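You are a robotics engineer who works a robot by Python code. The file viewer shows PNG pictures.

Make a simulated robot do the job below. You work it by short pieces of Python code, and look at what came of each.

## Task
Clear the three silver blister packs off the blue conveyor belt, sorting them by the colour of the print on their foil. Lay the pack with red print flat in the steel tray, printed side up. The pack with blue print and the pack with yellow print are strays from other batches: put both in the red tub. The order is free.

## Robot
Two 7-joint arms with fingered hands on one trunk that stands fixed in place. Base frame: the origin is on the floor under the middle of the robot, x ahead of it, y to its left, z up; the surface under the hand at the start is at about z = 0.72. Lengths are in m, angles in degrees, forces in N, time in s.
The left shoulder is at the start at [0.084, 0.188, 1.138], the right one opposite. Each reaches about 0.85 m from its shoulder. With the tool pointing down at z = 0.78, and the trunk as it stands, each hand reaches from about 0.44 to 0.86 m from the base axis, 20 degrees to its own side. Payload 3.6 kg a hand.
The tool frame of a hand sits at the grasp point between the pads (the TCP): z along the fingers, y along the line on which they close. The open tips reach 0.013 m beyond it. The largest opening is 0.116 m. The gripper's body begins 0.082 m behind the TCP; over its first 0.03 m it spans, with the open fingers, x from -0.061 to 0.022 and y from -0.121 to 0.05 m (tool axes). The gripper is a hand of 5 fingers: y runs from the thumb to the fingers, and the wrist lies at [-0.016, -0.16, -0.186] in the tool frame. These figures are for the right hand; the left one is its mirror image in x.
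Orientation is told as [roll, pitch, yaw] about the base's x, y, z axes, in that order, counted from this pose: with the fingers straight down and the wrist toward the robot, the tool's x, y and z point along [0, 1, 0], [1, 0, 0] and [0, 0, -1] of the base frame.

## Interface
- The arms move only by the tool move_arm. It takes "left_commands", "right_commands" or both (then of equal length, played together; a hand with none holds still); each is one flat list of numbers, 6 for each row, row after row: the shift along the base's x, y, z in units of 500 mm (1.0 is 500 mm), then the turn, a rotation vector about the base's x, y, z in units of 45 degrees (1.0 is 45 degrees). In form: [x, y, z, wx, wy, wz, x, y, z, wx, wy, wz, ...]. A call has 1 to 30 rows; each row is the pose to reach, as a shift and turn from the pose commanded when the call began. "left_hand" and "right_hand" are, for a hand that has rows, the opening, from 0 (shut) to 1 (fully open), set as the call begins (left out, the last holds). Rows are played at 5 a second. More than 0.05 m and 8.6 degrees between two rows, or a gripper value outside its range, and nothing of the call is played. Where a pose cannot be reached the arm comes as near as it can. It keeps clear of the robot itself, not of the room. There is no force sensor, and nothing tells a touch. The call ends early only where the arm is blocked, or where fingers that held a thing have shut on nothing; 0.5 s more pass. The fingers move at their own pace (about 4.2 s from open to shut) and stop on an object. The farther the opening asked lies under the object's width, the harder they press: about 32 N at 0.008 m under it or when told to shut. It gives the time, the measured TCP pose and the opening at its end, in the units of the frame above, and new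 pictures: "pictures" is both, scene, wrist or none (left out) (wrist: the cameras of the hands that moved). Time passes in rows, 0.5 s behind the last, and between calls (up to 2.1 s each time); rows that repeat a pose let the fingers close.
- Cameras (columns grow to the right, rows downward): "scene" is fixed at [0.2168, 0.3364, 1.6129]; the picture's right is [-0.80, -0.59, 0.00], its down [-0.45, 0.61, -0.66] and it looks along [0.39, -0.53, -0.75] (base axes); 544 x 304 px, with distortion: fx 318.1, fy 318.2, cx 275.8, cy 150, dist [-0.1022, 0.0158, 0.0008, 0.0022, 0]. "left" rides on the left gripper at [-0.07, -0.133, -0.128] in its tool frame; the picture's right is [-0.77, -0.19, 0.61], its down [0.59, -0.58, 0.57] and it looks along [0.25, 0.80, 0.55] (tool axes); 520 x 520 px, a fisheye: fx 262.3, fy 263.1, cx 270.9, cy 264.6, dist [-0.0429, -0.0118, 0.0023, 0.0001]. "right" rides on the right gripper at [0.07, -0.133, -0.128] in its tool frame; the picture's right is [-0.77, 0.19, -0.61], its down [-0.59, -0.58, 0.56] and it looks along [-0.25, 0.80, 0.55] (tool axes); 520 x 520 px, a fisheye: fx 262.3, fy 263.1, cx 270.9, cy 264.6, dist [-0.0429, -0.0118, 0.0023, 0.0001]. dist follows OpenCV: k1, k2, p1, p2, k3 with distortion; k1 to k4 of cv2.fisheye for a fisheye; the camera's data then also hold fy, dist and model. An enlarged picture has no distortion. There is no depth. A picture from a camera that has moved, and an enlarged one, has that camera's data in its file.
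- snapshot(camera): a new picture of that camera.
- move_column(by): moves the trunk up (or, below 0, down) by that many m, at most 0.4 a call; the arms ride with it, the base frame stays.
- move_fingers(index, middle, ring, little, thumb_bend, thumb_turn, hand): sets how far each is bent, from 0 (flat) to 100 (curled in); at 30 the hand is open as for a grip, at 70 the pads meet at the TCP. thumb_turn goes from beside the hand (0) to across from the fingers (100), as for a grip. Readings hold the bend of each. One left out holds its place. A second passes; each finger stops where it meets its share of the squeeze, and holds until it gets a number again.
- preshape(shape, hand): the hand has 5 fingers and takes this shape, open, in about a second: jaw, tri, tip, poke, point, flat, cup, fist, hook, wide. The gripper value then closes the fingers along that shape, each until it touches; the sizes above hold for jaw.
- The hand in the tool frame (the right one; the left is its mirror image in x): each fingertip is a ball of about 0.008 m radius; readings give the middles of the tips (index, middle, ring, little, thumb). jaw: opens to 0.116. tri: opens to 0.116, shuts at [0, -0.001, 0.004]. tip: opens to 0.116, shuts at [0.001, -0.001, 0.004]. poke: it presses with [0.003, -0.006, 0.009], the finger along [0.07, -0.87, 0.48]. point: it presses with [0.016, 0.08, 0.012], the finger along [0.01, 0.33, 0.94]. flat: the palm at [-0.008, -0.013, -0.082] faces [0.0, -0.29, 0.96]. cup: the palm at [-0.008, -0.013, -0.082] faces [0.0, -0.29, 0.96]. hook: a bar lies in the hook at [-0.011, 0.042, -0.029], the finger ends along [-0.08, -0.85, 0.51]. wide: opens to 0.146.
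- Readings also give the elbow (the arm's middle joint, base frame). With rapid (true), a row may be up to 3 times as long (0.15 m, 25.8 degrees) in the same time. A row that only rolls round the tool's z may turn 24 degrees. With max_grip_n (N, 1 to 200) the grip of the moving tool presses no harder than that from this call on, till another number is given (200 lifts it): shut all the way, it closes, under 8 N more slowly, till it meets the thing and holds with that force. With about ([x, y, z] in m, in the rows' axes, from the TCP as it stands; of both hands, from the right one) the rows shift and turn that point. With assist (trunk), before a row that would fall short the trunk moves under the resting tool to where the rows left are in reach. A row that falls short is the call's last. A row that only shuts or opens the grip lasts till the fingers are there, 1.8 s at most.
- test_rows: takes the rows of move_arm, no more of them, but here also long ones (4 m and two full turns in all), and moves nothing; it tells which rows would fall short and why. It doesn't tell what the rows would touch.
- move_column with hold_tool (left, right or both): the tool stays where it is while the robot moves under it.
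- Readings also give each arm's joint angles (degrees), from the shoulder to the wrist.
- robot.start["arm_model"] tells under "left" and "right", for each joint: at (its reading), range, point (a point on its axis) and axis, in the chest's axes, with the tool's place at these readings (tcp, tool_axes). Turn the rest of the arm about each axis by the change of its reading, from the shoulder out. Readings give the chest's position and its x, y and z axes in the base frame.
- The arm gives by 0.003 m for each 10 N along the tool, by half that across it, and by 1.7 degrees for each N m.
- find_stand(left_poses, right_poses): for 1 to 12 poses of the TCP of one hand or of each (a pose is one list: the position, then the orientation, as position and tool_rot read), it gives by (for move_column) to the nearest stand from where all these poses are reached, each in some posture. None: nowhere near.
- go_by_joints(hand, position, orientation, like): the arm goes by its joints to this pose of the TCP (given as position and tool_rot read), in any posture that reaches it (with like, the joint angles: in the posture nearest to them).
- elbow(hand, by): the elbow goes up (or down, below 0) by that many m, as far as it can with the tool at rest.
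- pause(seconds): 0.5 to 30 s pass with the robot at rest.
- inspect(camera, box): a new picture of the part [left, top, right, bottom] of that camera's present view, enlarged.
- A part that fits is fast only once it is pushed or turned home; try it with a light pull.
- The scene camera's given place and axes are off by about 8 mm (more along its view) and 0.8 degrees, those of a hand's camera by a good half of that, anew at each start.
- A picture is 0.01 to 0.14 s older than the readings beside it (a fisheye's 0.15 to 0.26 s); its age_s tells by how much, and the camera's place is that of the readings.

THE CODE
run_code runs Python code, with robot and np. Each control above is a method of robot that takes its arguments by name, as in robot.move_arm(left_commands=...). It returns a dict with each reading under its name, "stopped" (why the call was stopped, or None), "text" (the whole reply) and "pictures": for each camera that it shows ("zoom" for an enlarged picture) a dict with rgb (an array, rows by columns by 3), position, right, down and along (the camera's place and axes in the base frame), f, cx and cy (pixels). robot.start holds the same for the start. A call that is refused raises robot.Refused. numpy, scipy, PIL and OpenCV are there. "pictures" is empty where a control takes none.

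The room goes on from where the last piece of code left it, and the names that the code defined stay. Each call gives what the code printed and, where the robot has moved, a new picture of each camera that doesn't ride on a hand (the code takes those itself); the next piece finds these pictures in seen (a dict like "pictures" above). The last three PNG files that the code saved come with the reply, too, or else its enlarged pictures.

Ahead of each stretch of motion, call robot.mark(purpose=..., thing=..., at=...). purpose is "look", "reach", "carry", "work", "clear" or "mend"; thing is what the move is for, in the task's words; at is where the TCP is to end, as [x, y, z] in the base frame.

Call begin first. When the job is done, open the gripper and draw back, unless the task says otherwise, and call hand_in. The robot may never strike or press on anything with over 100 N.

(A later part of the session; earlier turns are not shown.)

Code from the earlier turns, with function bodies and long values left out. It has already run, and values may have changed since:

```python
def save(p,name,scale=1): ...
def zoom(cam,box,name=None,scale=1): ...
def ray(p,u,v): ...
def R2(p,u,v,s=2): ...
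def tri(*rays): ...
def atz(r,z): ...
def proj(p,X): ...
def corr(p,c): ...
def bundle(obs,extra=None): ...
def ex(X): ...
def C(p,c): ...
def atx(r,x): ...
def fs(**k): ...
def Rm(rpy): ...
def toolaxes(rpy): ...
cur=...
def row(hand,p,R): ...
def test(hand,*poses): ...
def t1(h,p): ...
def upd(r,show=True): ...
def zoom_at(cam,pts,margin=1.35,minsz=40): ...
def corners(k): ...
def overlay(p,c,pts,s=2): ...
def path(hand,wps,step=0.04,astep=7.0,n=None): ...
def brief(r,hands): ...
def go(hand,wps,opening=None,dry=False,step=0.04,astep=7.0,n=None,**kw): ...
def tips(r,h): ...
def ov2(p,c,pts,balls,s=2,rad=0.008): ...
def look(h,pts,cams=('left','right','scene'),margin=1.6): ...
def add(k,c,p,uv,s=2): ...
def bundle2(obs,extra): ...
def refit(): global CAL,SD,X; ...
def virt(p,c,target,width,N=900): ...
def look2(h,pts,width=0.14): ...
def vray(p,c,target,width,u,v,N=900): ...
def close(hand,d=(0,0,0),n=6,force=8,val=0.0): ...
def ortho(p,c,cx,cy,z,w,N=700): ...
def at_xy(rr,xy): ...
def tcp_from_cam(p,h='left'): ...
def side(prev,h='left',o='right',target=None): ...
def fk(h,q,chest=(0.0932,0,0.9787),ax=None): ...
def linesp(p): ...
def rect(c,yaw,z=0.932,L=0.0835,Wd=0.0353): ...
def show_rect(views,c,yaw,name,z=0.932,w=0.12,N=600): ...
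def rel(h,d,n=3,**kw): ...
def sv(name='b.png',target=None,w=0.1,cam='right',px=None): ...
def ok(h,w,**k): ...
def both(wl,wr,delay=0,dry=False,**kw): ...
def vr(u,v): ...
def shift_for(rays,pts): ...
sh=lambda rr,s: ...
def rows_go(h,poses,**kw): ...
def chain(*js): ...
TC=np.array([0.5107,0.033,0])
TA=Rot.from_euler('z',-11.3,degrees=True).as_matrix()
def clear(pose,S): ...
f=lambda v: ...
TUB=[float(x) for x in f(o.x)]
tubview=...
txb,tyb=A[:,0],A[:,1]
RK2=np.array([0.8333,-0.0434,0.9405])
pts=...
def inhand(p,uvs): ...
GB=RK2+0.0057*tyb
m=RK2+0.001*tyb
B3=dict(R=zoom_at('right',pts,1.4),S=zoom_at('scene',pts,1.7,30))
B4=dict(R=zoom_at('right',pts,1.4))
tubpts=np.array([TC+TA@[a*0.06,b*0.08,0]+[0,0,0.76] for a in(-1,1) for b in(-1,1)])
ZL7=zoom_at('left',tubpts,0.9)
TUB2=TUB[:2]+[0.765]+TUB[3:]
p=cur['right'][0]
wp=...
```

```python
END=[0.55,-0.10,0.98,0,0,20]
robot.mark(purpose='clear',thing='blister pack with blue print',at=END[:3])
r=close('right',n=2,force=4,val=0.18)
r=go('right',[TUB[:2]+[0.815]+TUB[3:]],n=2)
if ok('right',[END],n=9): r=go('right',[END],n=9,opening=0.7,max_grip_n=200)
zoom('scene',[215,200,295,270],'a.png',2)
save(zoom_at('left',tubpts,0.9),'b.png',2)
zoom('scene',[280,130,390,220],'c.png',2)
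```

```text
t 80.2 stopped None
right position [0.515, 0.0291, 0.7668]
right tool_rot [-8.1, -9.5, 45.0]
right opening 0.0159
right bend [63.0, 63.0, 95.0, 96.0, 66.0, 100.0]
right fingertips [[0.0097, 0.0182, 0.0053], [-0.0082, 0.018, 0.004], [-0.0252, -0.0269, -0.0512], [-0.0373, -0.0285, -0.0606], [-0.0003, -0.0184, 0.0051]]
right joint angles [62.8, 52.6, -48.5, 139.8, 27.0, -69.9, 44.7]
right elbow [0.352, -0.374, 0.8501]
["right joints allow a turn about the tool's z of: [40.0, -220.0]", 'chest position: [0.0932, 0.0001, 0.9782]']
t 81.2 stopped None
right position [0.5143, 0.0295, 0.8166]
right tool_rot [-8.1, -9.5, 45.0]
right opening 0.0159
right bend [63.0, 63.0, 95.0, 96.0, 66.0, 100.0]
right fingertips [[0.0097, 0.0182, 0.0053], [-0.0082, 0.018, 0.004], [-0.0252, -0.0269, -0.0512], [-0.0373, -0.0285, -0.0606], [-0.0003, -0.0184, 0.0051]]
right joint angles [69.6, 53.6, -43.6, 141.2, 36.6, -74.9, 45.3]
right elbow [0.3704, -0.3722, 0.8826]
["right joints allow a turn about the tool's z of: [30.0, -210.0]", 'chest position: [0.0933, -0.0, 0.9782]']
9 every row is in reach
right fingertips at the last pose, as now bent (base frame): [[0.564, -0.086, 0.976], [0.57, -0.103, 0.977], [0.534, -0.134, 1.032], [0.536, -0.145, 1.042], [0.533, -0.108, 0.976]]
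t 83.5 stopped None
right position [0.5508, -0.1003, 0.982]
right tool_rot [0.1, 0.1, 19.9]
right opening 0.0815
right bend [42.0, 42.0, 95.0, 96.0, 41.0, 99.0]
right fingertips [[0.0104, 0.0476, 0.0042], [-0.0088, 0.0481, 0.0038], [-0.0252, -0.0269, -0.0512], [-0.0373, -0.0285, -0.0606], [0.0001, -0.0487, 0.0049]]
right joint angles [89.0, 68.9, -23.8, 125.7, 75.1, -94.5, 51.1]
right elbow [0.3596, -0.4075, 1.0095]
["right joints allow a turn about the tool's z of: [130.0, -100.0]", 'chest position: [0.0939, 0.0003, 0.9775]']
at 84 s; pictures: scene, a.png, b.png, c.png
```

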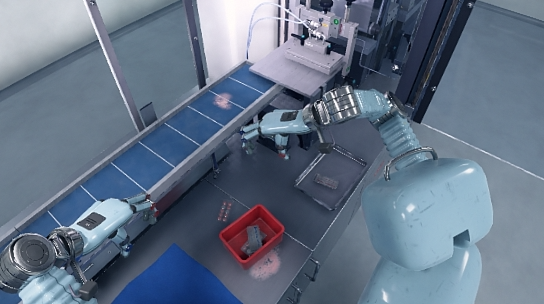

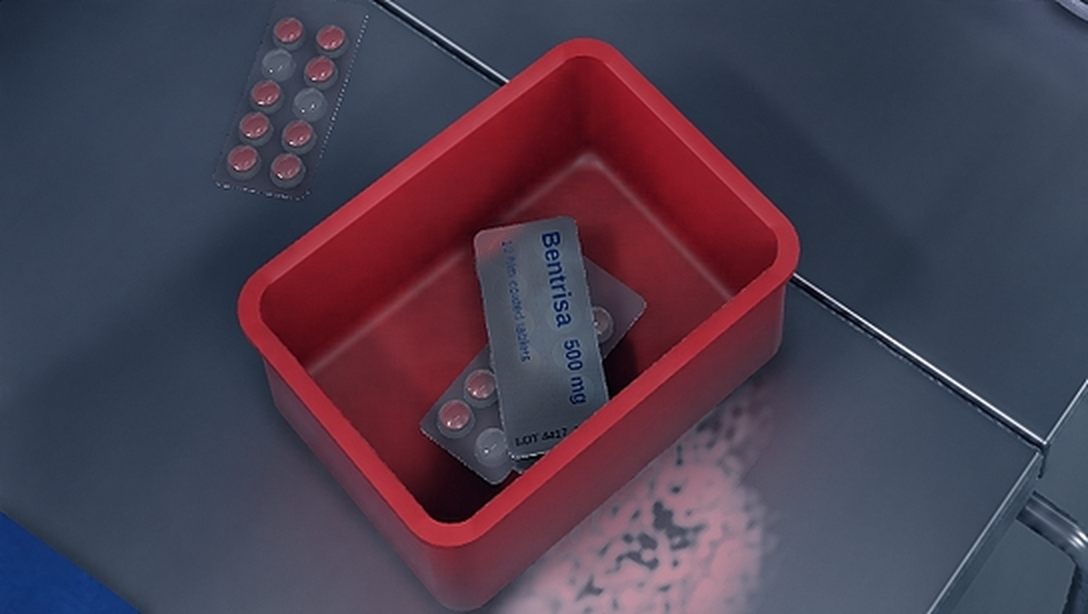

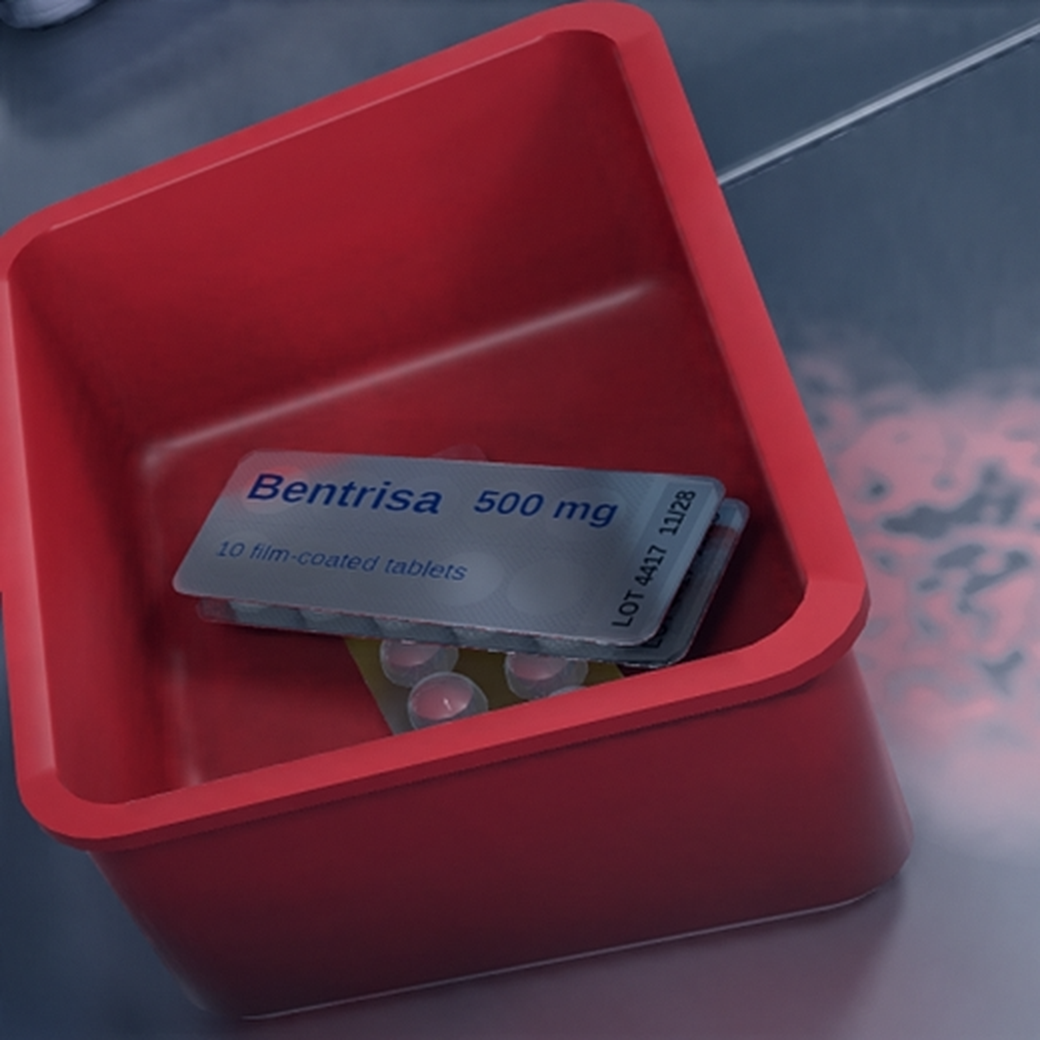

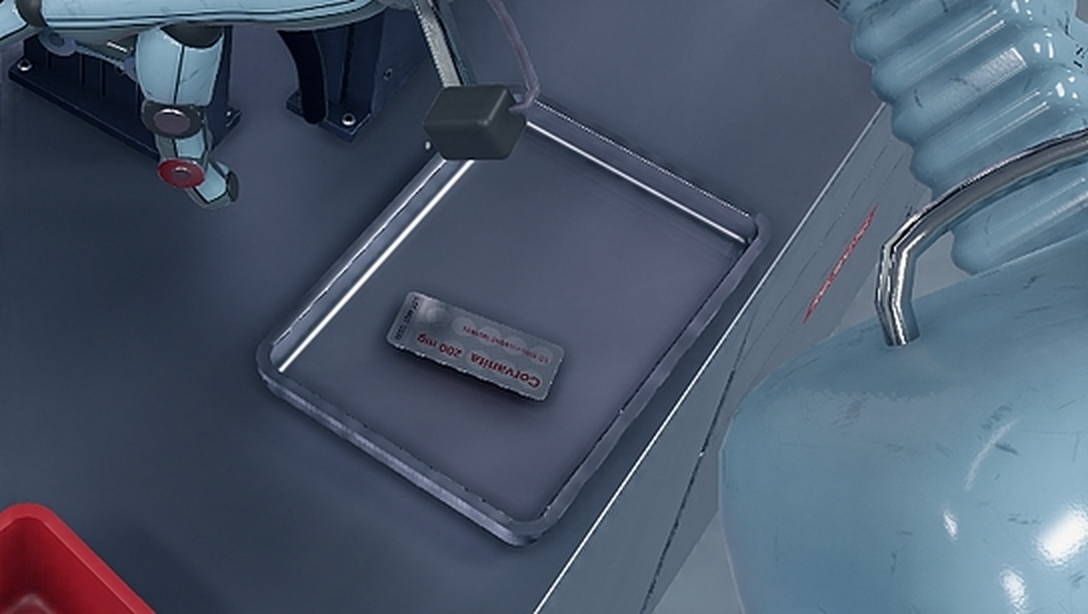

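Request:
hand_in()

```text
Handed in.
```

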